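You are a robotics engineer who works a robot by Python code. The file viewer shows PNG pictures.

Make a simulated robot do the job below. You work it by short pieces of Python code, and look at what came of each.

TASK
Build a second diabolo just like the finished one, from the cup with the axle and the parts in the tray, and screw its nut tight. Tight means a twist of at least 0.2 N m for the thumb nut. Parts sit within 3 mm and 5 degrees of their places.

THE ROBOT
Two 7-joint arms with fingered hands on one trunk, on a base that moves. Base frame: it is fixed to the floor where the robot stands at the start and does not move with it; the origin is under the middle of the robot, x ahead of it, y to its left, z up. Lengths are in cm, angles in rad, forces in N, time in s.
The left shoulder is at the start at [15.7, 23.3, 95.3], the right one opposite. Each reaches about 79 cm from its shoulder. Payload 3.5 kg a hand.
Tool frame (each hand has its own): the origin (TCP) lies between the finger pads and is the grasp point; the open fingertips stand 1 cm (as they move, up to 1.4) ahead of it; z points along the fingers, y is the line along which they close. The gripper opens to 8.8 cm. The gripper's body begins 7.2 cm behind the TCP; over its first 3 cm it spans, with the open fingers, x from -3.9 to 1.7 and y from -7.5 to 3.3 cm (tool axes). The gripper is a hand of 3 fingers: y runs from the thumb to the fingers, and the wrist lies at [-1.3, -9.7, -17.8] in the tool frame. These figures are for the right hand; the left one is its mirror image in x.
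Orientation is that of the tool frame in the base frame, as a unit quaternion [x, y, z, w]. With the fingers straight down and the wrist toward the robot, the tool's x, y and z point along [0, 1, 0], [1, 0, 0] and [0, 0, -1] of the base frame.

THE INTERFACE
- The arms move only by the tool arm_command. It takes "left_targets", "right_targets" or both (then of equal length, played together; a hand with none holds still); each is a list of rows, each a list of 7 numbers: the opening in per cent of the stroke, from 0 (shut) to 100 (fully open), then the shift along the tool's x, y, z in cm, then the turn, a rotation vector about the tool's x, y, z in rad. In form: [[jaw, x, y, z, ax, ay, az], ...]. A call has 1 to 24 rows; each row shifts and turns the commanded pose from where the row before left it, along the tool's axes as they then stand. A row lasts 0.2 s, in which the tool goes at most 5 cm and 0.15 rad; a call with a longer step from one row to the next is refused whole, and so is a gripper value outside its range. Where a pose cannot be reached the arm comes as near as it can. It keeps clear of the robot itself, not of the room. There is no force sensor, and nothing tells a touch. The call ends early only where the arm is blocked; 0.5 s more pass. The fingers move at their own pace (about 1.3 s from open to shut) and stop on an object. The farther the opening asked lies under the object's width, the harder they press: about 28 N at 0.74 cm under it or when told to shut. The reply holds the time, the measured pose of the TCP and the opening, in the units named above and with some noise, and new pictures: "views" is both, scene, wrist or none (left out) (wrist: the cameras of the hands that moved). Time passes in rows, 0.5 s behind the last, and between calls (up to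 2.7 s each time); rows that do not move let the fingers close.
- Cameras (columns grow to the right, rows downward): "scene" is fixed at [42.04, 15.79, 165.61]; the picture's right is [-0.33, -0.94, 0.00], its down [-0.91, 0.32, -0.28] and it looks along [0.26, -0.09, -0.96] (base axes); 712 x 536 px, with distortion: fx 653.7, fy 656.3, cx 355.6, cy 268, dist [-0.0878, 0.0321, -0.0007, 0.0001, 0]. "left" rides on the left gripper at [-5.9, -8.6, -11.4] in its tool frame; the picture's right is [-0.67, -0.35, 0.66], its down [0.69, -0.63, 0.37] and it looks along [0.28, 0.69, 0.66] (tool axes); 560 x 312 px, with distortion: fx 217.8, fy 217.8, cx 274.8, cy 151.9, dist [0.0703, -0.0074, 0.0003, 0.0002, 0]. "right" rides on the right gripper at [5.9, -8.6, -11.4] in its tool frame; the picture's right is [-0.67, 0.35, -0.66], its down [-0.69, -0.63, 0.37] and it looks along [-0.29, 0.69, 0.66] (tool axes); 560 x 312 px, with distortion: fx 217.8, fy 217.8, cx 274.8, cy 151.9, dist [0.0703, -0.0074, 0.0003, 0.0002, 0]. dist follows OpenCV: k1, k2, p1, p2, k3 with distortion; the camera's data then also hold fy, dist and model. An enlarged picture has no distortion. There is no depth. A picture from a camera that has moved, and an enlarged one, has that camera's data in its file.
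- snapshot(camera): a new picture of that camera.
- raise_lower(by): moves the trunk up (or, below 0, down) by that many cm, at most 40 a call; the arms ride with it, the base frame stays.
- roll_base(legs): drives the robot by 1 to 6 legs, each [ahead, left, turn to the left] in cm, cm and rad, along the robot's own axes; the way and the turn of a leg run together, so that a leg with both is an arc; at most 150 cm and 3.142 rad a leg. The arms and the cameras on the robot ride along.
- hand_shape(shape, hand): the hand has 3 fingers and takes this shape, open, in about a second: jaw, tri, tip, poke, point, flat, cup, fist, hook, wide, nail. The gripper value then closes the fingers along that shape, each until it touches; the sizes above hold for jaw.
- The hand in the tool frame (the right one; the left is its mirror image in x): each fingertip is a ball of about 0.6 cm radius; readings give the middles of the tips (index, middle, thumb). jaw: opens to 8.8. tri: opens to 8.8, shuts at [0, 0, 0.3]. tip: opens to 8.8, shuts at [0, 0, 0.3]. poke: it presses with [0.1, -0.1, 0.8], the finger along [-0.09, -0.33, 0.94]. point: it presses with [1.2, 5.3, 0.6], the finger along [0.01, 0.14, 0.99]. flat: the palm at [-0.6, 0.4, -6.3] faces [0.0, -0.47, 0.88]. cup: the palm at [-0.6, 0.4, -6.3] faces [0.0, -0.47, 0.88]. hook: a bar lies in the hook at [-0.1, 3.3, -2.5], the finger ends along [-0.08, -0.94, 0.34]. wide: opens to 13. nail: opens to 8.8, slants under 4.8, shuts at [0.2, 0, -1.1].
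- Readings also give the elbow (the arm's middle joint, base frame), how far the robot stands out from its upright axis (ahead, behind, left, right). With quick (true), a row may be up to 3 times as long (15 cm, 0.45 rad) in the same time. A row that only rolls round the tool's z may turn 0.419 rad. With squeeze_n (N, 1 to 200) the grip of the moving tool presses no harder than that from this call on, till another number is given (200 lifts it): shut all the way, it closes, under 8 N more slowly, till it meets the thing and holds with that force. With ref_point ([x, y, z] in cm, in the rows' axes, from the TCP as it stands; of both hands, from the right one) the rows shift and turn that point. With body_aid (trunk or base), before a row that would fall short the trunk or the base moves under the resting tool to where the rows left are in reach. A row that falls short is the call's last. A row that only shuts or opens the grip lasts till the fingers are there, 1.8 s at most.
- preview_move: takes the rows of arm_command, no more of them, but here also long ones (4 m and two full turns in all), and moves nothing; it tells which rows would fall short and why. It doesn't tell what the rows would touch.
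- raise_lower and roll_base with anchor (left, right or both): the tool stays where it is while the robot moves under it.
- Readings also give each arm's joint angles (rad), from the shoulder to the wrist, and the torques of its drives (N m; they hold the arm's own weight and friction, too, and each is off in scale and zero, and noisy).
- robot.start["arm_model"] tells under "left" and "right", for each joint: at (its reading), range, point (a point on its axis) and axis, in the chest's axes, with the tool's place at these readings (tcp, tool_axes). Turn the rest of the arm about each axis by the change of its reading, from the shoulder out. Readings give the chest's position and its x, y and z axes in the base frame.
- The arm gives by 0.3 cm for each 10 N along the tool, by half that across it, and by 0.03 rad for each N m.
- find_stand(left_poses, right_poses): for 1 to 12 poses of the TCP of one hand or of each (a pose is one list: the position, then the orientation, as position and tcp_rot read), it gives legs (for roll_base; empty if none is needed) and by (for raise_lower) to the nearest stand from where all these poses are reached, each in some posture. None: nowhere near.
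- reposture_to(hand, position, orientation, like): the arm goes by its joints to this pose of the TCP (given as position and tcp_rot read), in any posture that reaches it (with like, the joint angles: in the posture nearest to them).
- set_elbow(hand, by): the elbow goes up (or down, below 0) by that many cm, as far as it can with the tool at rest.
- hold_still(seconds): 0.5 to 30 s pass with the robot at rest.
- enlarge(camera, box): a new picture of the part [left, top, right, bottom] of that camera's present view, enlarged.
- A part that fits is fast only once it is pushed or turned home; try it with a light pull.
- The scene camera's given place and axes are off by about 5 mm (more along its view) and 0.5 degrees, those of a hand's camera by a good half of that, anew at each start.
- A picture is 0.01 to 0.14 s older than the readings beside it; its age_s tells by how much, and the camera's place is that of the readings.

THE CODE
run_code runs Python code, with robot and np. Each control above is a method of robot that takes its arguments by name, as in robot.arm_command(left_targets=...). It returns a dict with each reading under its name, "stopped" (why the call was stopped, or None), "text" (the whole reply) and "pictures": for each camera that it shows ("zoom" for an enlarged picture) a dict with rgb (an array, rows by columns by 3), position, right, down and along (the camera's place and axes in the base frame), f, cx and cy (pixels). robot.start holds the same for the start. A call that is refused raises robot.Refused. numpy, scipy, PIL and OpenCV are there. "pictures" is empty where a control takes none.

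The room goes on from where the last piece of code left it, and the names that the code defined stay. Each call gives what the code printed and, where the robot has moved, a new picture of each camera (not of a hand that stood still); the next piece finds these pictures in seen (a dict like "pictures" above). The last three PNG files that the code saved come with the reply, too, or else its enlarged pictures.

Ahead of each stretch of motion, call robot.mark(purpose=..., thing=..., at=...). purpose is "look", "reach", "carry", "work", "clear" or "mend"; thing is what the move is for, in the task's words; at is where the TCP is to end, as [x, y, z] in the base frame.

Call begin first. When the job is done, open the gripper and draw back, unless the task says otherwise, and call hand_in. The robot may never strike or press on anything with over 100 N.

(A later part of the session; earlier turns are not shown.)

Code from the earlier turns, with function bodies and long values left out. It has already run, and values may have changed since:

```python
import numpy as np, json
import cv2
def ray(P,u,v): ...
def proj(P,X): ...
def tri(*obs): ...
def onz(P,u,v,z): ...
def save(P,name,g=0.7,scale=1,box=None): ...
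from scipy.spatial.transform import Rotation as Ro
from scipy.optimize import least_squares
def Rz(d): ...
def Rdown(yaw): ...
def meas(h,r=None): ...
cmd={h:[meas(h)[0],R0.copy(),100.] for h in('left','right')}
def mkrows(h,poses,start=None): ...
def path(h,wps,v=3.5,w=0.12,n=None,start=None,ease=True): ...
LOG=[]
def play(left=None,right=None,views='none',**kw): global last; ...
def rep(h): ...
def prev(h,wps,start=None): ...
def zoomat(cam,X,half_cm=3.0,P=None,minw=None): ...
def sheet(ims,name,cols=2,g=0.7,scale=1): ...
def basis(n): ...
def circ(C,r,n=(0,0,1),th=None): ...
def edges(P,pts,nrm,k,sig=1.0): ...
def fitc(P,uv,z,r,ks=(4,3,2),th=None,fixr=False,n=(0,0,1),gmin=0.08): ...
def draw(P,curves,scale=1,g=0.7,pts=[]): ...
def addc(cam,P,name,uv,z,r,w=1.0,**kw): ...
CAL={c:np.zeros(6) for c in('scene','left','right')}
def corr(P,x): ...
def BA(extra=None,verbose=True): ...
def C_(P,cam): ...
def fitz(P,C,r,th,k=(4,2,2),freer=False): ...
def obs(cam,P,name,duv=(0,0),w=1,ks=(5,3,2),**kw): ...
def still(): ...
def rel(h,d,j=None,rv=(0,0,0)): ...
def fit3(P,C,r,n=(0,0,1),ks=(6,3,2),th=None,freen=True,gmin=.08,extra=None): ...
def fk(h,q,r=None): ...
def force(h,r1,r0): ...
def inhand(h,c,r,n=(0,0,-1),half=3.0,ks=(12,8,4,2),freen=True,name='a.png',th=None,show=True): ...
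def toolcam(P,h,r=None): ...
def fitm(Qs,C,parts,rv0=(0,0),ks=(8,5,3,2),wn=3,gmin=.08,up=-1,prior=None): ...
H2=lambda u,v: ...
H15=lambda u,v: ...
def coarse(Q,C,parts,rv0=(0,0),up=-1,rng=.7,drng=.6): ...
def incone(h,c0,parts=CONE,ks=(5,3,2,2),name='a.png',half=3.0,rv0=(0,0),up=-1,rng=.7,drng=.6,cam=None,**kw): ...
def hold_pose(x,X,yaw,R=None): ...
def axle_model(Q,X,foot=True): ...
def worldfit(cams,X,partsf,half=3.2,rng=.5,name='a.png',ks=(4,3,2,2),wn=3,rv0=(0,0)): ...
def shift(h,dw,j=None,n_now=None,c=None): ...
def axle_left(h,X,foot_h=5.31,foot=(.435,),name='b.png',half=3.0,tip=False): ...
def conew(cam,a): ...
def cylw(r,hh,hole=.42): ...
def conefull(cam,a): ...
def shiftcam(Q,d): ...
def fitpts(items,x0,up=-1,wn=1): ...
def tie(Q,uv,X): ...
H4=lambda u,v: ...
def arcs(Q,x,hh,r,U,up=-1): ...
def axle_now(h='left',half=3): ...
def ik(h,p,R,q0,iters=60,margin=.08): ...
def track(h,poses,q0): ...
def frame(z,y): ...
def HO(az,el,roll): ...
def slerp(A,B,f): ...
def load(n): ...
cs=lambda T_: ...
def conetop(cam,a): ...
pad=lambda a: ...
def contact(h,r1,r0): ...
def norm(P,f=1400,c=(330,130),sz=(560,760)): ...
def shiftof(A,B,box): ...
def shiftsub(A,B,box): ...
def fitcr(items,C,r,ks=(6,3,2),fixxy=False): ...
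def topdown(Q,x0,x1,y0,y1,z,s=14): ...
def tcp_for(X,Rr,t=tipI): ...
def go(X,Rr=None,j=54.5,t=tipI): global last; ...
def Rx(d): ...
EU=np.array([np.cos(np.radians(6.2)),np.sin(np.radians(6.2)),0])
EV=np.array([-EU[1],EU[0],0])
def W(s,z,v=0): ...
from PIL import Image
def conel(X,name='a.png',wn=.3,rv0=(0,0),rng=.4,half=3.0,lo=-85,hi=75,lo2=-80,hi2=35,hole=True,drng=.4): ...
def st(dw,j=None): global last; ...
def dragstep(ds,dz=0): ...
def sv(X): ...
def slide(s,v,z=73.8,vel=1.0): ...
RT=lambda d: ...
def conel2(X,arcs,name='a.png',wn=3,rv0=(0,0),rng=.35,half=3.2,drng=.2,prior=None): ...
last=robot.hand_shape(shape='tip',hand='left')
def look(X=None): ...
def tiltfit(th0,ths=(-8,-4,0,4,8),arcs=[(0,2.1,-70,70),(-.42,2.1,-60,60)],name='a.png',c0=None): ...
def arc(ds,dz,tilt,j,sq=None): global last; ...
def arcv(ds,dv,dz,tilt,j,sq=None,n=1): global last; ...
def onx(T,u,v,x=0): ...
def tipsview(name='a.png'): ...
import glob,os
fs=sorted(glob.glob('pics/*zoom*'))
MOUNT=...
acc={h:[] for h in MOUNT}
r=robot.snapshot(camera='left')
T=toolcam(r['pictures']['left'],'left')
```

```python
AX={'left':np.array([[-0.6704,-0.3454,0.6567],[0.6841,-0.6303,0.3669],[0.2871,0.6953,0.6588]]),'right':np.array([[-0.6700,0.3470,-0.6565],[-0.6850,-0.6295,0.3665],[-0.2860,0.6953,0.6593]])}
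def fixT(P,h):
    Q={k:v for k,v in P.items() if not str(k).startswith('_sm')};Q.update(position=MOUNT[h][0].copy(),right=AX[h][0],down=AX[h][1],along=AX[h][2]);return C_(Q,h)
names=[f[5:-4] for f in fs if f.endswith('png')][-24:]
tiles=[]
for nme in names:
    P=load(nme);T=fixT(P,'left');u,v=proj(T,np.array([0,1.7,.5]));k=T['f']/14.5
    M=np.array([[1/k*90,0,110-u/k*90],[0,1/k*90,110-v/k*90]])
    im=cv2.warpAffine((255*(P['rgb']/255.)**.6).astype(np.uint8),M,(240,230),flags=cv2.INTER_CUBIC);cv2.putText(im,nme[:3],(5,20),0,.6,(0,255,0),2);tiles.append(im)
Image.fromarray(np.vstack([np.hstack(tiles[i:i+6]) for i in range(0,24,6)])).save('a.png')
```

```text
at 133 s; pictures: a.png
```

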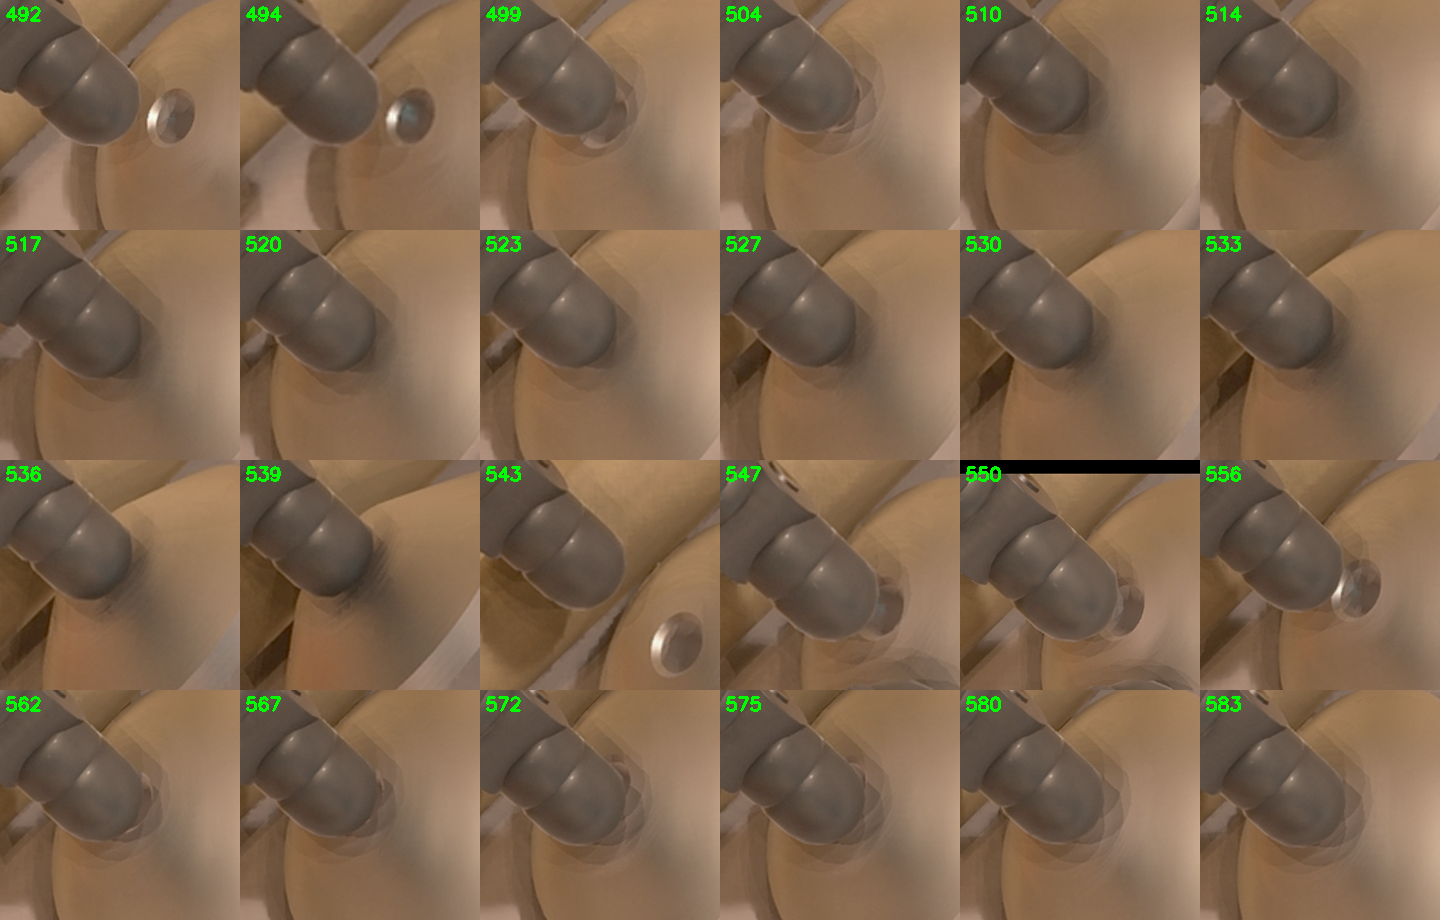

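```python
import io,contextlib
def ballfit(T,y0,z0=.2,r=.55,arc=(-50,150)):
    x=np.array([y0,z0,r])
    for k in (6,4,2):
        def pts(x):
            X=np.array([0,x[0],x[1]]);d=X-T['position'];d/=np.linalg.norm(d);a=np.cross(T['down'],d);a/=np.linalg.norm(a);b=np.cross(d,a)
            th=np.radians(np.linspace(*arc,50));return proj(T,X+x[2]*(np.cos(th)[:,None]*a+np.sin(th)[:,None]*b)),proj(T,X)
        p,c=pts(x);nr=p-c;nr/=np.linalg.norm(nr,axis=1)[:,None];e,g=edges(T,p,nr,k)
        s=least_squares(lambda x:np.r_[((pts(x)[0]-e)*nr).sum(1)[g>.05],(x[2]-r)*100],x,loss='cauchy',f_scale=.7);x=s.x
    return np.array([0,x[0],x[1]]),x[2]
def relfit(P,tilt,y0,R=None):
    T=fixT(P,'left');b,r=ballfit(T,y0,arc=(-40,125))
    Rr=RT(tilt) if R is None else R
    Wc=dict(T);Wc.update(position=Rr@(T['position']-b),right=Rr@T['right'],down=Rr@T['down'],along=Rr@T['along'])
    X=np.array([0.15,0,-1.25]);d=Wc['position']-X;a=np.degrees(np.arctan2(d[1],d[0]))
    parts=[(0,0,2.1,a-15,a+125,1),(0,0,2.1,a-110,a-65,1)];best=None
    for dz in (-.3,0,.3):
      s=io.StringIO()
      with contextlib.redirect_stdout(s):
        c=coarse(Wc,X+dz*d/np.linalg.norm(d),parts,up=1,rng=.5,drng=0);x,n,cv_=fitm([Wc],c,parts,ks=(4,3,2),up=1,wn=1000)
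      inl=int(s.getvalue().split('inl')[1].split('/')[0])
      if best is None or inl>best[0]: best=(inl,x,cv_)
    inl,x,cv_=best;h=x[:3]+[0,0,.82];print('ball tool',b,round(r,2),'ball-hole s,v,z',np.array([-h@EU,-h@EV,-h[2]]),inl);return draw(Wc,cv_[0],1,.6),np.array([-h@EU,-h@EV,-h[2]])
tl=[]
for nme,y0 in [('499',1.85),('504',1.85),('510',1.85),('514',1.85),('517',1.85),('520',1.85),('562',1.55),('567',1.55),('572',1.55),('575',1.55),('580',1.55),('583',1.55)]:
    print(nme,end=' ');tl.append(relfit(load(nme+'_zoom'),4,y0)[0])
sheet(tl,'a.png',3,1)
```

```text
499 ball tool [0.   1.97 0.3 ] 0.55 ball-hole s,v,z [ 0.24 -0.02  0.46] 88
504 ball tool [0.   2.07 0.46] 0.55 ball-hole s,v,z [-0.07 -0.07  0.45] 87
510 ball tool [0.   1.94 0.17] 0.55 ball-hole s,v,z [-0.2  -0.1   0.35] 91
514 ball tool [0.   1.95 0.36] 0.55 ball-hole s,v,z [0.02 0.03 0.15] 86
517 ball tool [0.   1.74 0.29] 0.55 ball-hole s,v,z [-0.06 -0.01  0.21] 85
520 ball tool [0.   1.84 0.25] 0.55 ball-hole s,v,z [-0.11 -0.04  0.27] 85
562 ball tool [0.   1.69 0.28] 0.55 ball-hole s,v,z [0.02 0.11 0.38] 82
567 ball tool [0.   1.62 0.26] 0.53 ball-hole s,v,z [-0.22  0.03  0.4 ] 84
572 ball tool [0.   1.68 0.31] 0.57 ball-hole s,v,z [-0.3   0.14  0.47] 64
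575 ball tool [0.   1.65 0.29] 0.54 ball-hole s,v,z [-0.33  0.11  0.42] 69
580 ball tool [0.   1.66 0.27] 0.54 ball-hole s,v,z [-0.29 -0.23  0.62] 78
583 ball tool [0.   1.6  0.28] 0.54 ball-hole s,v,z [-0.26 -0.22  0.5 ] 80
at 133 s; pictures: a.png
```

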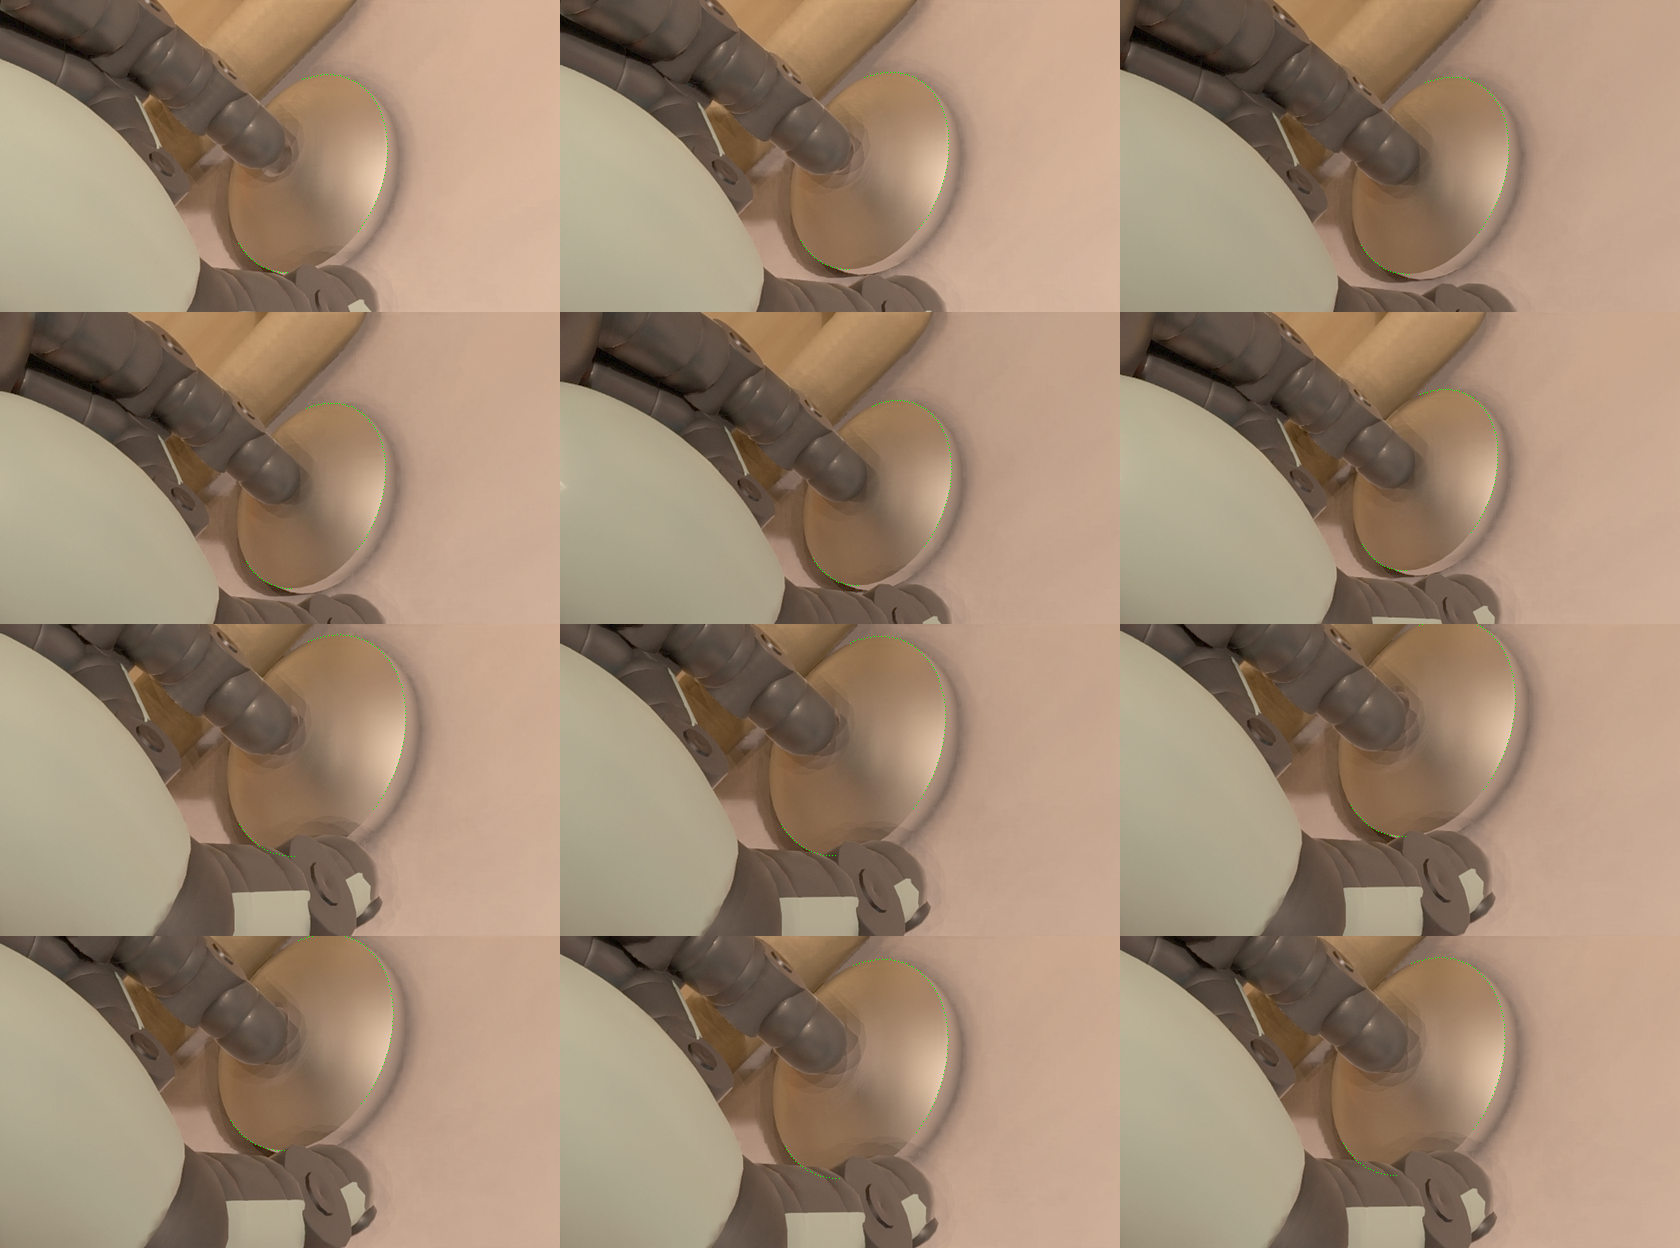

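```python
BALL=np.array([0,1.66,.28])
def ballfit(T,y0,z0=.2,r=.55,arc=None): return BALL,.55
def off(name='a.png'):
    p,R=meas('left');Z=zoomat('left',p+R@np.array([0,1.2,1.0]),3.0);im,o=relfit(Z,4,0,R=cmd['left'][1]);Image.fromarray(im).resize((1120,624)).save(name);return o
st(EU*.05+EV*.16+[0,0,0.16]);o=off()
if abs(o[1]+.05)>.07 or abs(o[0]+.2)>.1:
    st(EU*(-.2-o[0])+EV*(-.05-o[1]));o=off()
for i in range(5):
    F=st([0,0,-0.13]);o=off()
    if F[2]>2.5: break
```

```text
I [60.47 16.29 74.14] sv 3.16 15.39 [0.03 1.55 0.3 ] T sv -0.05 15.34 74.04 [-0.03 -1.66  0.19] F [ 0.17 -0.2   0.48] None
ball tool [0.   1.66 0.28] 0.55 ball-hole s,v,z [-0.12 -0.12  0.5 ] 81
I [60.42 16.24 74.  ] sv 3.1 15.35 [0.03 1.55 0.3 ] T sv -0.11 15.3 73.9 [-0.03 -1.66  0.19] F [-0.55  0.58  1.13] None
ball tool [0.   1.66 0.28] 0.55 ball-hole s,v,z [-0.11 -0.03  0.34] 82
I [60.22 16.32 73.93] sv 2.91 15.44 [0.03 1.55 0.3 ] T sv -0.3 15.39 73.82 [-0.03 -1.66  0.19] F [ 0.43 -0.12  2.25] None
ball tool [0.   1.66 0.28] 0.55 ball-hole s,v,z [-0.13 -0.04  0.26] 83
I [60.23 16.32 73.93] sv 2.92 15.44 [0.03 1.55 0.3 ] T sv -0.29 15.39 73.82 [-0.03 -1.66  0.19] F [-0.63  0.2   2.76] None
ball tool [0.   1.66 0.28] 0.55 ball-hole s,v,z [-0.13 -0.04  0.27] 85
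at 135 s; pictures: scene, a.png
```

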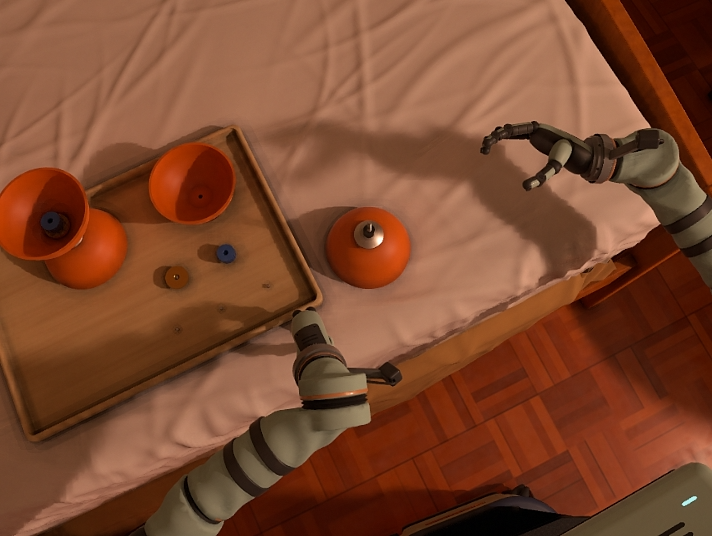

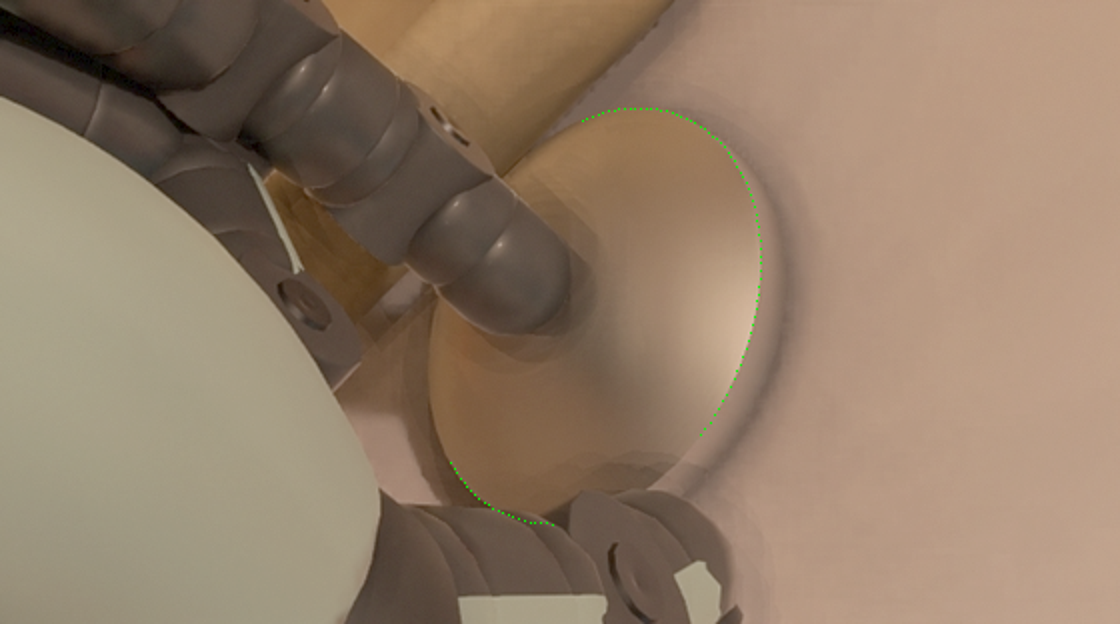

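```python
def tf2(th0,ths=(-8,-4,0,4,8),arcs=[(0,2.1,-45,75),(-.42,2.1,-35,60)],name='a.png',ball=None,prior=8,hb=1.08):
    b=BALL if ball is None else ball
    p,R=meas('left');Z=zoomat('left',p+R@np.array([0,.6,.8]),3.2);T=fixT(Z,'left');Rr=cmd['left'][1]
    Q=dict(T);Q.update(position=Rr@(T['position']-b),right=Rr@T['right'],down=Rr@T['down'],along=Rr@T['along']);best=None
    for t in ths:
        th=np.radians(th0+t);n0=EU*np.sin(th)+np.array([0,0,np.cos(th)]);X=-n0*hb+.1*EU+.04*EV
        rv=np.cross([0,0,1],EU)*th;M=Ro.from_rotvec(rv).as_matrix();d=M.T@(Q['position']-X);a=np.degrees(np.arctan2(d[1],d[0]))
        parts=[(0,h,r,a+a0,a+a1,1) for h,r,a0,a1 in arcs]
        c=coarse(Q,X,parts,up=1,rng=.3,drng=.0,rv0=rv[:2]);s=io.StringIO()
        with contextlib.redirect_stdout(s): x,n,cv_=fitm([Q],c,parts,ks=(4,3,2,2),up=1,wn=1,rv0=rv[:2],prior=prior)
        inl=int(s.getvalue().split('inl')[1].split('/')[0])
        if best is None or inl>best[0]: best=(inl,x,n,cv_)
    inl,x,n,cv_=best;im=draw(Q,cv_[0],2,.6);save(im,name,1);th=np.degrees(np.arctan2(n@EU,n[2]));h=x[:3]+.82*n
    e=-(EU-n*(n@EU));e/=np.linalg.norm(e);ed=x[:3]-.42*n+2.1*e;tb=Rr@(np.array([0,-b[1],b[2]])-b)
    print('   inl',inl,'tilt',round(th,1),'side',round(np.degrees(np.arcsin(n@EV)),1),'ball-hole',np.array([-h@EU,-h@EV,-h[2]]),'rim edge - thumb',np.array([(ed-tb)@EU,(ed-tb)@EV,(ed-tb)[2]]));return th
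th=0
for d,z,t in[(.3,-.04,4),(.25,.04,4),(.2,.1,4),(.2,.14,4.5)]:
    F=arcv(d,0,z,t,23.5);th=tf2(th+2)
```

```text
I [ 3.36 15.29 73.91] [-0.02  1.55  0.28] T [ 0.15 15.29 73.79] [-0.03 -1.66  0.19] gap 2.04 F [-0.99  0.32  2.19] None
   inl 83 tilt -13.0 side -3.2 ball-hole [-0.03 -0.01  0.46] rim edge - thumb [ 1.57  0.1  -1.91]
I [ 3.36 15.31 73.93] [-0.02  1.23  0.19] T [ 0.47 15.3  73.74] [-0.03 -1.66  0.19] gap 2.13 F [-3.89  0.36  1.97] None
   inl 90 tilt -19.6 side -0.4 ball-hole [ 0.13 -0.06  0.56] rim edge - thumb [ 1.62  0.08 -2.21]
I [ 3.65 15.35 73.91] [0.   1.52 0.26] T [ 0.48 15.32 73.77] [-0.03 -1.66  0.19] gap 2.03 F [-5.12  0.26  2.45] None
   inl 93 tilt -3.0 side -6.4 ball-hole [ 0.48  0.21 -0.39] rim edge - thumb [ 0.8  -0.06 -0.72]
I [ 3.97 15.26 74.24] [0.02 1.64 0.25] T [ 0.68 15.21 74.04] [-0.03 -1.66  0.19] gap 2.1 F [-4.76 -1.2   1.8 ] None
   inl 108 tilt 3.9 side -0.8 ball-hole [-0.09 -0.02  0.3 ] rim edge - thumb [ 1.22  0.03 -1.14]
at 138 s; pictures: scene, left, a.png
```

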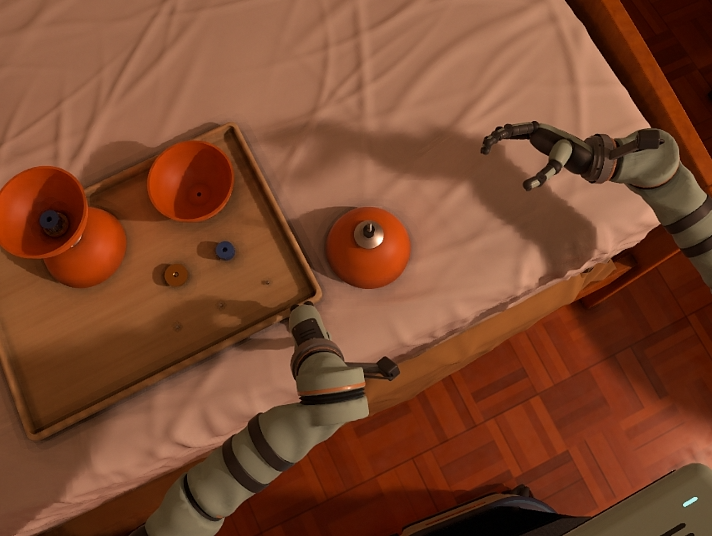

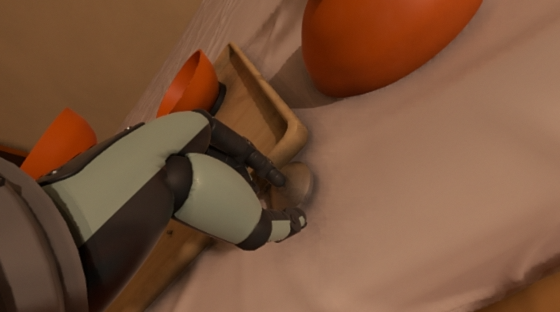

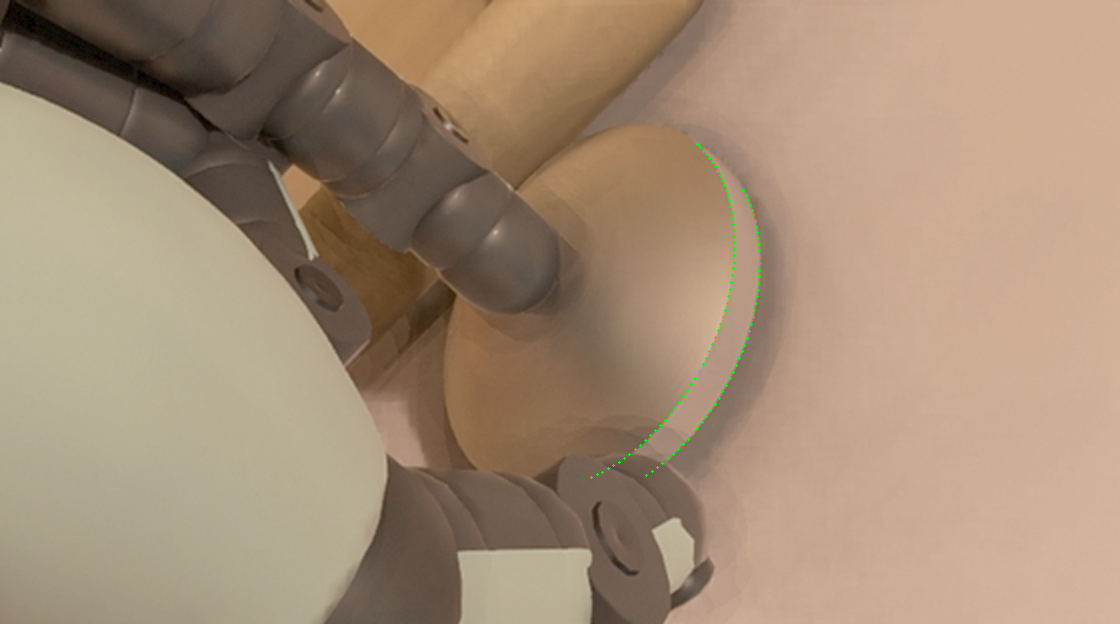

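```python
for d,z,t in[(.12,.2,5),(.16,.2,6)]:
    F=arcv(d,0,z,t,23.5);th=tf2(th+7)
```

```text
I [ 5.14 15.62 74.18] [0.18 2.4  0.38] T [ 1.08 15.41 74.02] [-0.03 -1.66  0.19] gap 2.33 F [ 0.47 -0.05 -0.53] None
   inl 68 tilt 5.8 side -8.1 ball-hole [0.04 0.16 0.53] rim edge - thumb [ 1.05 -0.02 -1.25]
I [ 4.37 15.4  74.36] [-0.02  1.67  0.44] T [ 1.03 15.39 74.27] [-0.03 -1.66  0.19] gap 2.17 F [ 0.41 -0.39  0.05] None
   inl 59 tilt 13.5 side 0.8 ball-hole [-0.02  0.28  0.46] rim edge - thumb [ 0.99 -0.29 -0.83]
at 139 s; pictures: scene, left, a.png
```

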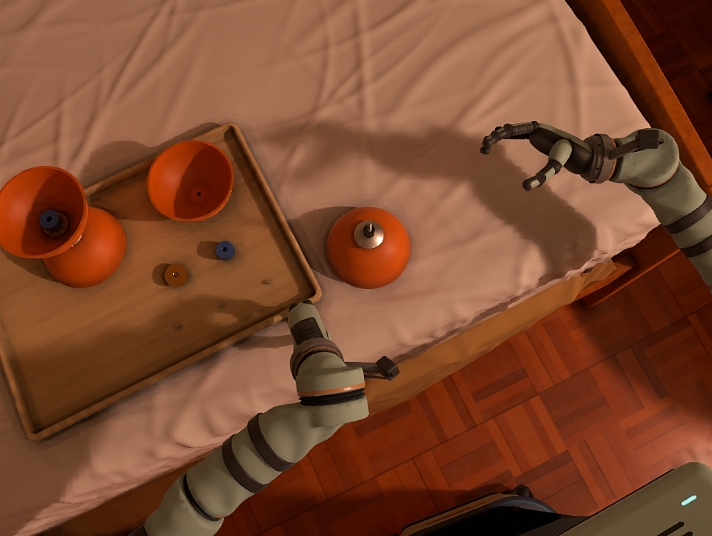

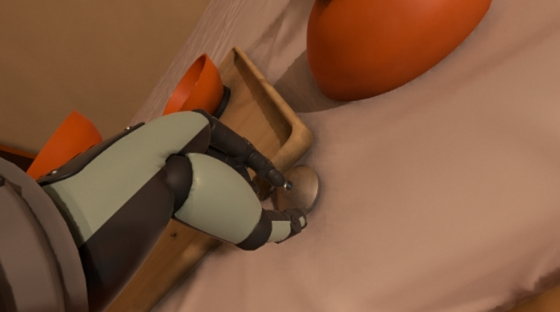

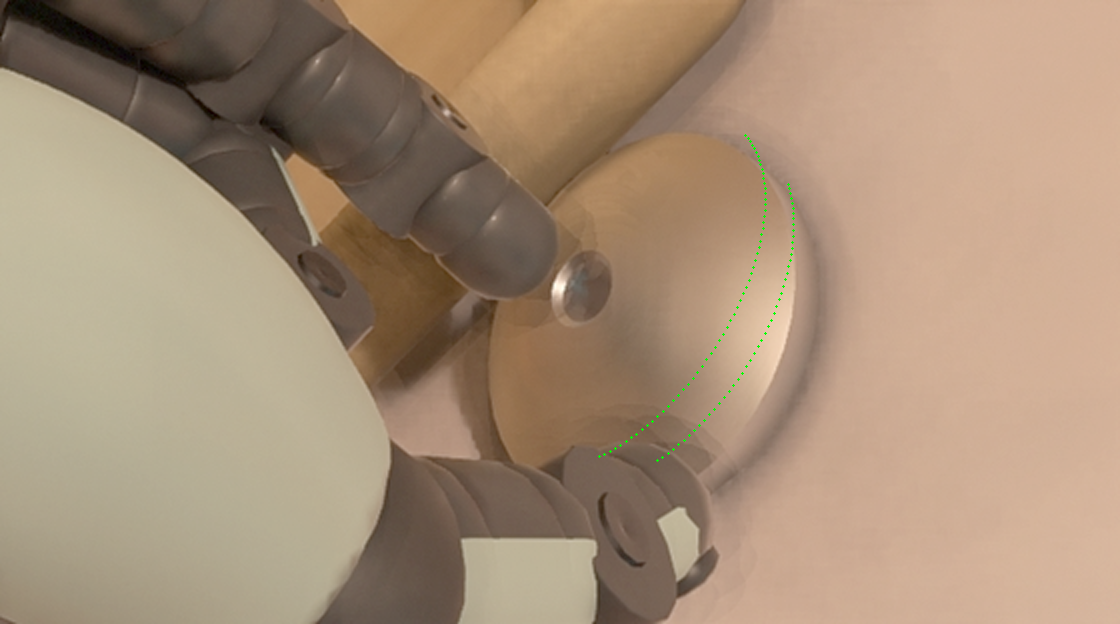

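```python
def off(name='a.png',X0=None):
    p,R=meas('left');Z=zoomat('left',p+R@np.array([0,1.2,1.0]),3.0);T=fixT(Z,'left');Rr=cmd['left'][1]
    Wc=dict(T);Wc.update(position=Rr@(T['position']-BALL),right=Rr@T['right'],down=Rr@T['down'],along=Rr@T['along'])
    X=np.array([0.15,0,-1.25]) if X0 is None else np.array(X0,float);d=Wc['position']-X;a=np.degrees(np.arctan2(d[1],d[0]))
    parts=[(0,0,2.1,a-15,a+125,1),(0,0,2.1,a-110,a-70,1)];best=None
    for dz in (-.3,0,.3):
        s=io.StringIO()
        with contextlib.redirect_stdout(s):
            c=coarse(Wc,X+dz*d/np.linalg.norm(d),parts,up=1,rng=.5,drng=0);x,n,cv_=fitm([Wc],c,parts,ks=(4,3,2),up=1,wn=1000)
        inl=int(s.getvalue().split('inl')[1].split('/')[0])
        if best is None or inl>best[0]: best=(inl,x,cv_)
    inl,x,cv_=best;h=x[:3]+[0,0,.82];o=np.array([-h@EU,-h@EV,-h[2]]);print('   ball-hole',o,inl);save(draw(Wc,cv_[0],2,.6),name,1);return o
o=off(X0=[-.3,0,-1.6])
arcv(-.16-o[0],-.05-o[1],0.6-o[2],4.5,23.5);ref=last;o=off()
if abs(o[1]+.05)>.06 or abs(o[0]+.16)>.09:
    st(EU*(-.16-o[0])+EV*(-.05-o[1]));o=off()
```

```text
ball-hole [0.32 0.13 0.79] 77
I [ 3.94 15.15 74.09] [-0.02  1.67  0.44] T [ 0.6  15.15 74.06] [-0.03 -1.66  0.19] gap 2.15 F [ 0.15 -0.01 -0.34] None
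   ball-hole [-0.1  -0.07  0.73] 80
at 140 s; pictures: scene, left, a.png
```

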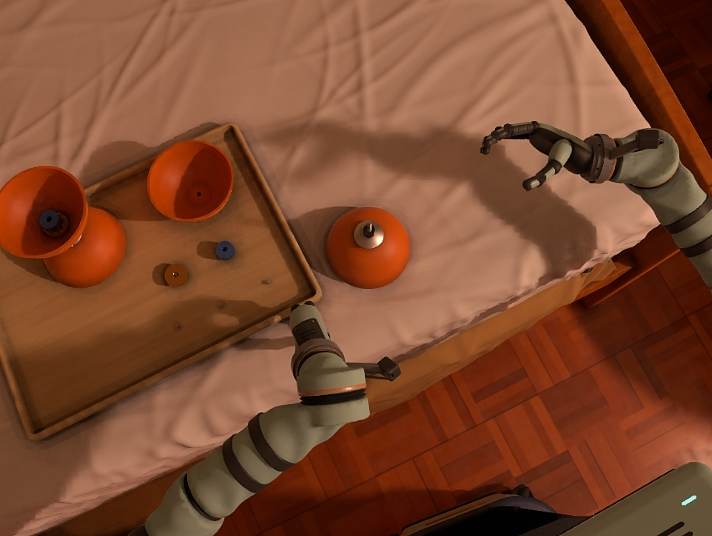

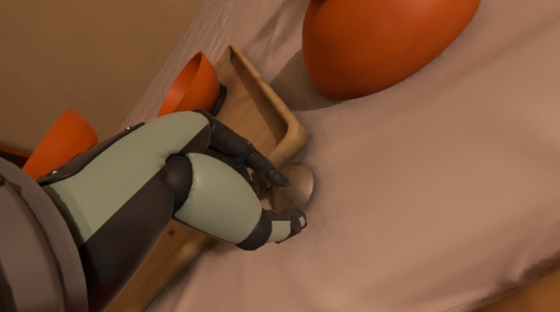

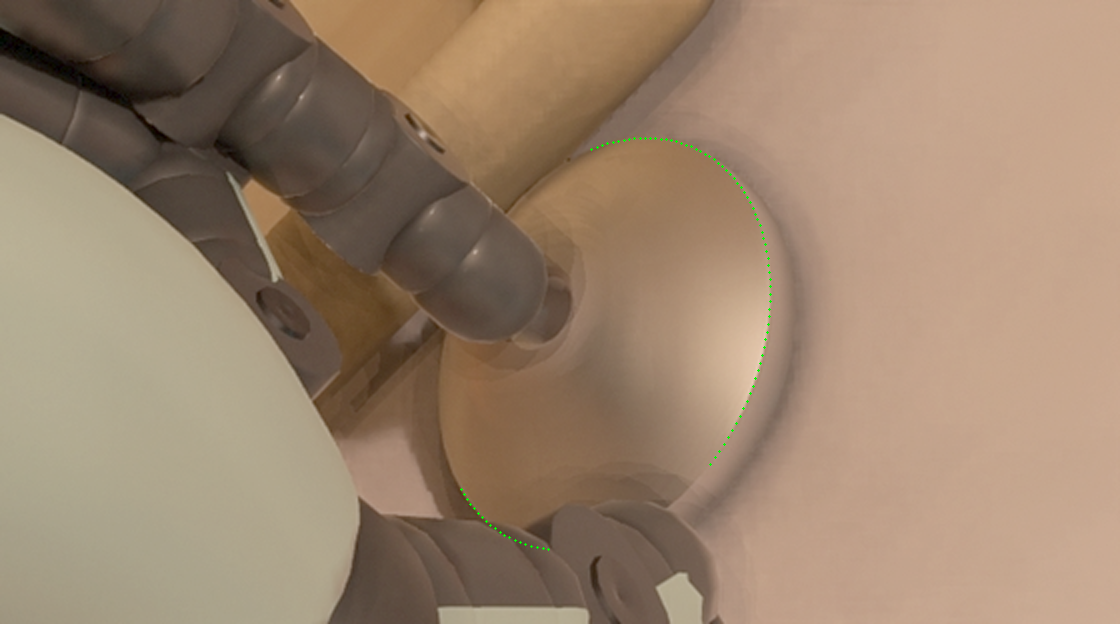

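```python
F=st(EU*(-.09)+EV*(-.02)+[0,0,-.16]);o=off()
for i in range(5):
    if F[2]>4: break
    F=st([0,0,-0.14]);o=off()
```

```text
I [61.23 16.19 74.08] sv 3.9 15.21 [-0.02  1.67  0.44] T sv 0.56 15.2 74.05 [-0.03 -1.66  0.19] F [-1.05  0.48  1.02] None
   ball-hole [-0.13 -0.13  0.57] 76
I [61.14 16.02 73.94] sv 3.79 15.05 [-0.02  1.67  0.44] T sv 0.45 15.06 73.91 [-0.03 -1.66  0.19] F [-1.12  0.81  1.23] None
   ball-hole [-0.25 -0.1   0.42] 87
I [61.15 16.03 73.89] sv 3.8 15.06 [-0.02  1.67  0.44] T sv 0.46 15.07 73.86 [-0.03 -1.66  0.19] F [-0.97  0.07  1.9 ] None
   ball-hole [-0.23 -0.09  0.36] 88
I [61.21 16.18 73.78] sv 3.88 15.2 [-0.02  1.67  0.44] T sv 0.54 15.21 73.75 [-0.03 -1.66  0.19] F [-0.58  0.31  4.42] None
   ball-hole [-0.2  -0.09  0.28] 82
at 141 s; pictures: scene, left, a.png
```

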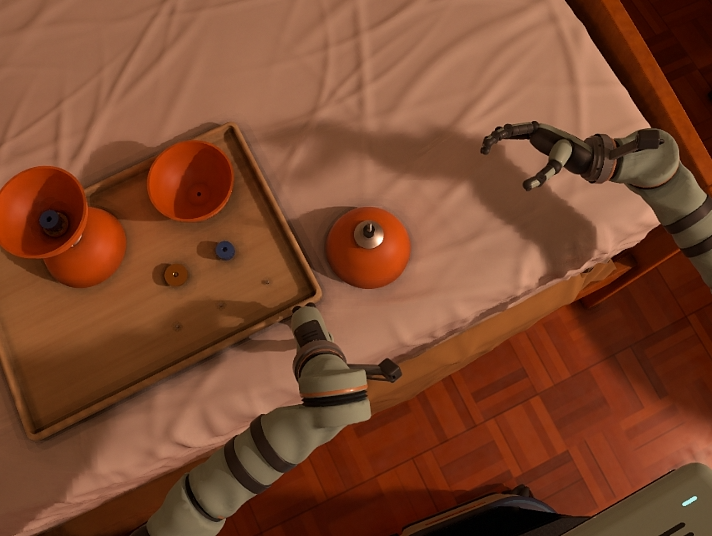

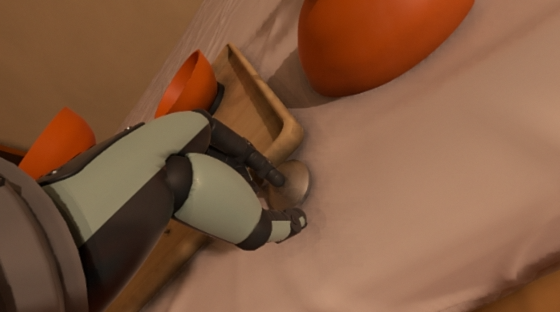

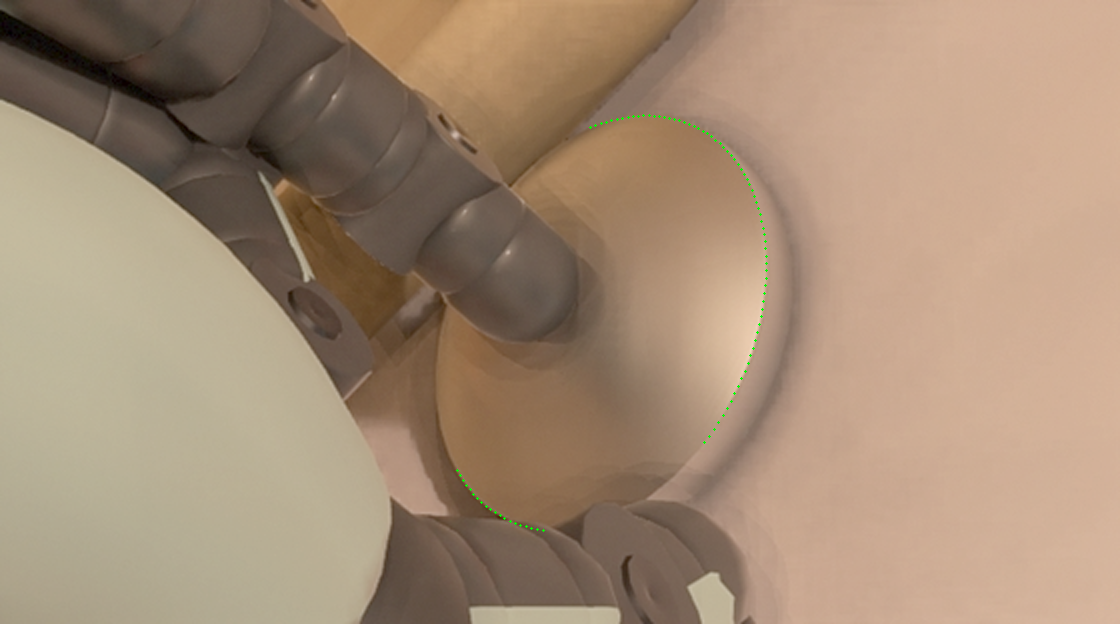

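```python
F=st(EU*.42+EV*.03+[0,0,-.08]);o=off()
```

```text
I [61.32 16.07 73.81] sv 3.97 15.08 [-0.13  1.44  0.31] T sv 0.87 15.18 73.68 [-0.03 -1.66  0.19] F [-1.62  1.88  6.99] None
   ball-hole [0.13 0.04 0.21] 76
at 142 s; pictures: scene, left, a.png
```

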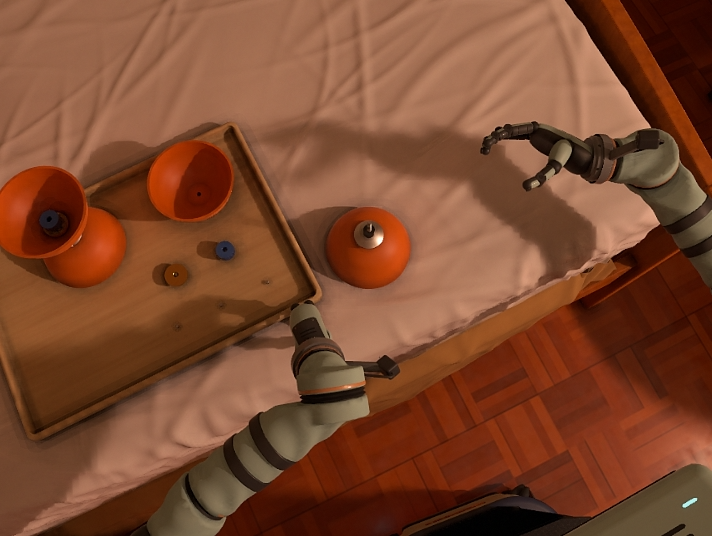

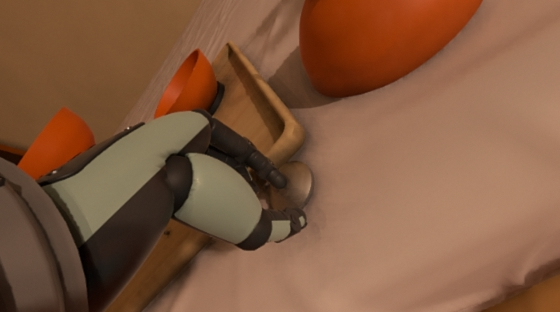

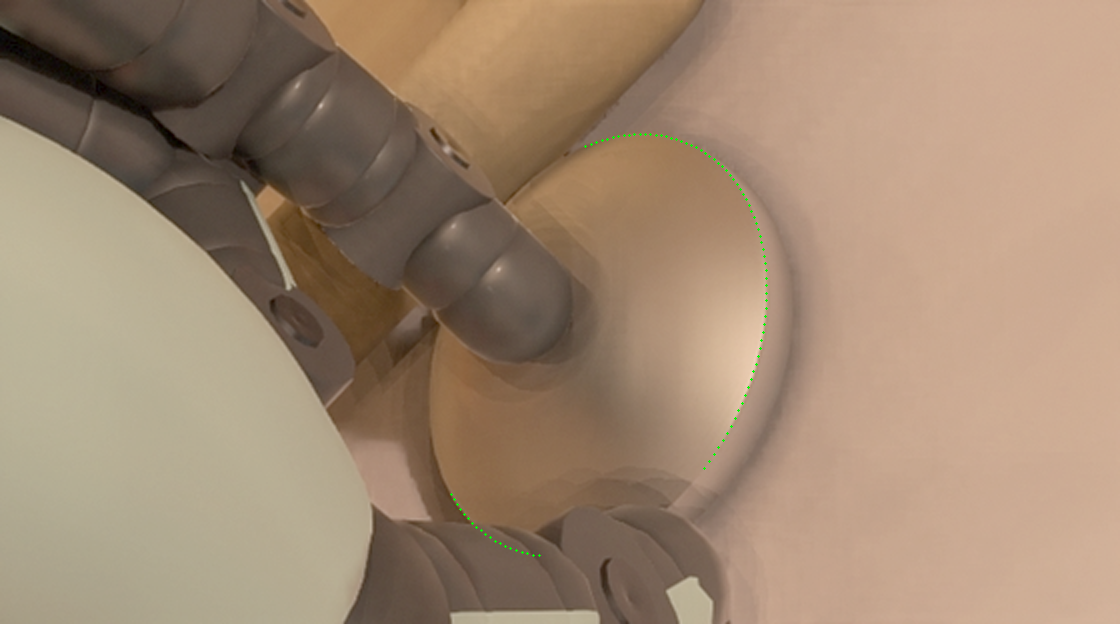

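```python
def arcs_(steps,sq=None):
    global last
    cur=cmd['left'];ps=[]
    for ds,dz,tilt,j in steps:
        p,R,j0=cur;t0=np.array([0,.6+.044*j0,.3]);t1=np.array([0,.6+.044*j,.3])
        X=p+R@t0+EU*ds+[0,0,dz];R2=RT(tilt);cur=(X-R2@t1,R2,j);ps.append(cur)
    kw={} if sq is None else dict(squeeze_n=sq)
    last=robot.arm_command(left_targets=mkrows('left',ps),**kw);LOG.append(last);cmd['left']=list(cur)
    p,R=meas('left');F=force('left',last,ref)[0];tp=np.array(last['left_fingertips'])
    print('I',sv(p+R@tp[0]),tp[0],'T',sv(p+R@tp[2]),tp[2],'gap',last['left_finger_gap'],'F',F,last['stopped']);return F
arcs_([(.35,.08,4.5,23.5),(.25,.16,5,23.5),(.2,.16,6,23.5),(.2,.16,7.5,23.5),(.15,.12,9,23.5),(.08,.03,9.5,17.5)])
th=tf2(14,ball=np.array([0,1.25,.28]),arcs=[(0,2.1,-20,80),(-.42,2.1,-15,60)])
```

```text
I [ 5.03 15.09 74.2 ] [-0.04  0.9   0.23] T [ 3.2  15.05 74.11] [-0.09 -0.92  0.02] gap 1.56 F [-0.37  0.1  -0.1 ] None
   inl 43 tilt 18.5 side -0.2 ball-hole [0.23 0.13 0.56] rim edge - thumb [-0.15 -0.13 -0.66]
at 144 s; pictures: scene, left, a.png
```

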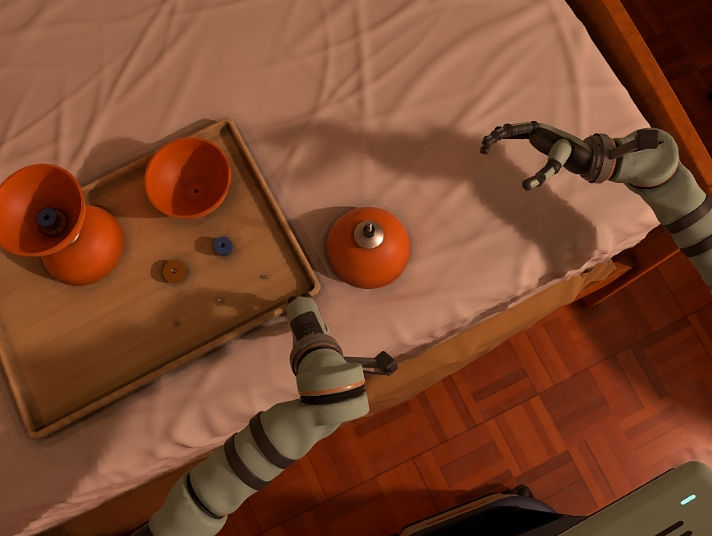

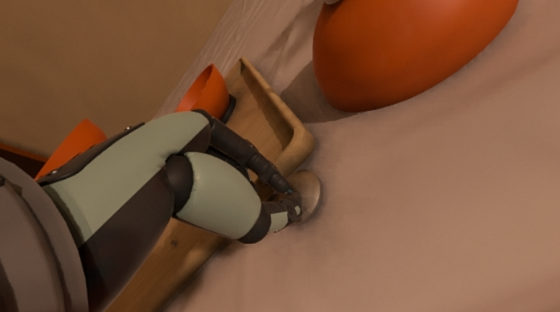

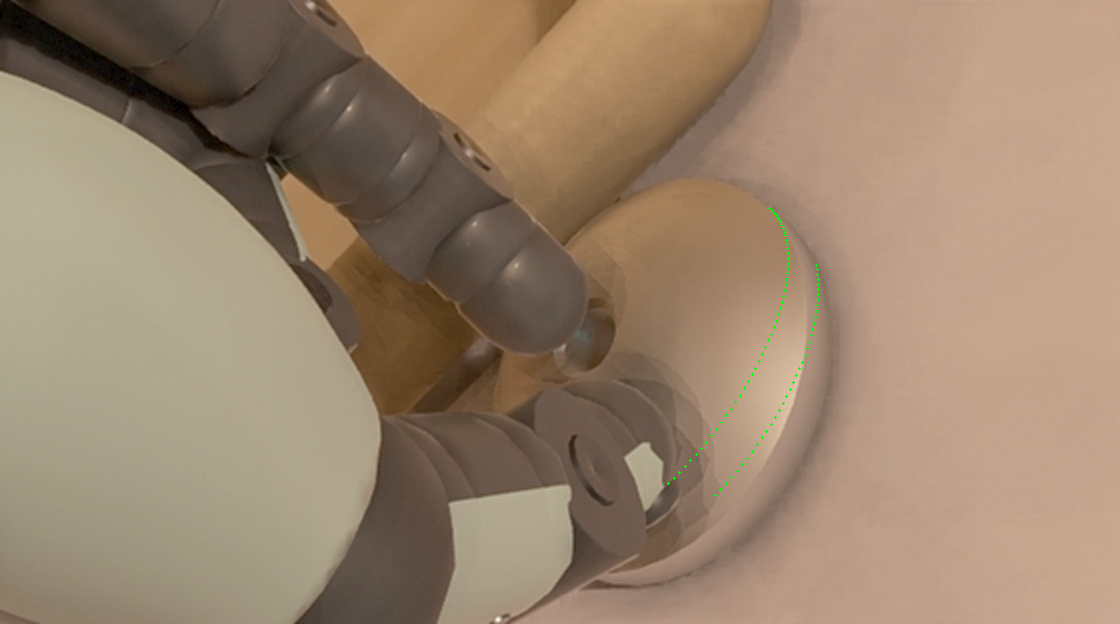

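```python
Z=zoomat('scene',np.array([64,18,73.5]),8);save(Z,'b.png',.7,1.5);Qs=C_(Z,'scene')
def RR(phi,pitch,roll):
    ph,pt=np.radians([phi,pitch]);h=EU*np.cos(ph)+EV*np.sin(ph);z=h*np.cos(pt)-np.array([0,0,np.sin(pt)]);y=EU*np.sin(ph)-EV*np.cos(ph)
    x=np.cross(y,z);return np.c_[x,y,z]@Ro.from_euler('z',-roll,degrees=True).as_matrix()
RL=lambda yaw,t: Rdown(6.2+yaw)@Rx(-t)
print(RR(80,40,3),cmd['right'][1])
hole=W(3.0,73.8,19.5)
for yaw in (-25,-40):
  for phi,pitch in [(80,40),(90,35),(70,40),(90,45)]:
    Rr=RR(phi,pitch,3);tT=np.array([0,-3.3,.25]);pr=hole-EU*2.8+[0,0,-.35]-Rr@tT
    Rl=RL(yaw,4);pl_=hole-Rl@np.array([0,1.92,.3])
    rows_r=mkrows('right',[(np.array([57,0,90.]),Rr,62),(pr+[0,0,6]-EV*3,Rr,62),(pr,Rr,62)])
    rows_l=mkrows('left',[(pl_+[0,0,1],Rl,30),(pl_,Rl,30),(pl_,Rl,30)])
    r=robot.preview_move(left_targets=rows_l,right_targets=rows_r)
    print(yaw,phi,pitch,'cams',np.linalg.norm(pr+Rr@[5.9,-8.6,-11.4]-pl_-Rl@[-5.9,-8.6,-11.4]).round(1),r['text'][:260].replace('\n',' | '))
```

```text
[[-0.01  1.    0.05]
 [ 0.64 -0.03  0.76]
 [ 0.76  0.04 -0.64]] [[ 0.22  0.94 -0.25]
 [-0.15  0.29  0.94]
 [ 0.96 -0.17  0.21]]
-25 80 40 cams 5.1 every row is in reach | left fingertips at the last pose, as now bent (base frame): [[58.8, 20.4, 73.9], [57.7, 21.7, 78.2], [57.1, 21.0, 73.9]] | right fingertips at the last pose, as now bent (base frame): [[64.1, 20.1, 74.2], [64.1, 19.1, 73.2], [56.5, 20.0, 73
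-25 90 35 cams 7.2 every row is in reach | left fingertips at the last pose, as now bent (base frame): [[58.8, 20.4, 73.9], [57.7, 21.7, 78.2], [57.1, 21.0, 73.9]] | right fingertips at the last pose, as now bent (base frame): [[64.0, 21.3, 74.3], [64.1, 20.4, 73.2], [56.5, 19.9, 73
-25 70 40 cams 3.8 every row is in reach | left fingertips at the last pose, as now bent (base frame): [[58.8, 20.4, 73.9], [57.7, 21.7, 78.2], [57.1, 21.0, 73.9]] | right fingertips at the last pose, as now bent (base frame): [[64.1, 18.9, 74.2], [63.9, 17.9, 73.2], [56.6, 20.1, 73
-25 90 45 cams 5.8 every row is in reach | left fingertips at the last pose, as now bent (base frame): [[58.8, 20.4, 73.9], [57.7, 21.7, 78.2], [57.1, 21.0, 73.9]] | right fingertips at the last pose, as now bent (base frame): [[64.0, 21.4, 74.2], [64.2, 20.4, 73.3], [56.5, 19.9, 73
-40 80 40 cams 7.7 every row is in reach | left fingertips at the last pose, as now bent (base frame): [[58.9, 20.7, 73.9], [58.1, 22.2, 78.2], [57.4, 21.7, 73.9]] | right fingertips at the last pose, as now bent (base frame): [[64.1, 20.1, 74.2], [64.1, 19.1, 73.2], [56.5, 20.0, 73
-40 90 35 cams 9.9 every row is in reach | left fingertips at the last pose, as now bent (base frame): [[58.9, 20.7, 73.9], [58.1, 22.2, 78.2], [57.4, 21.7, 73.9]] | right fingertips at the last pose, as now bent (base frame): [[64.0, 21.3, 74.3], [64.1, 20.4, 73.2], [56.5, 19.9, 73
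-40 70 40 cams 6.4 every row is in reach | left fingertips at the last pose, as now bent (base frame): [[58.9, 20.7, 73.9], [58.1, 22.2, 78.2], [57.4, 21.7, 73.9]] | right fingertips at the last pose, as now bent (base frame): [[64.1, 18.9, 74.2], [63.9, 17.9, 73.2], [56.6, 20.1, 73
-40 90 45 cams 8.2 every row is in reach | left fingertips at the last pose, as now bent (base frame): [[58.9, 20.7, 73.9], [58.1, 22.2, 78.2], [57.4, 21.7, 73.9]] | right fingertips at the last pose, as now bent (base frame): [[64.0, 21.4, 74.2], [64.2, 20.4, 73.3], [56.5, 19.9, 73
at 144 s; pictures: scene, b.png
```

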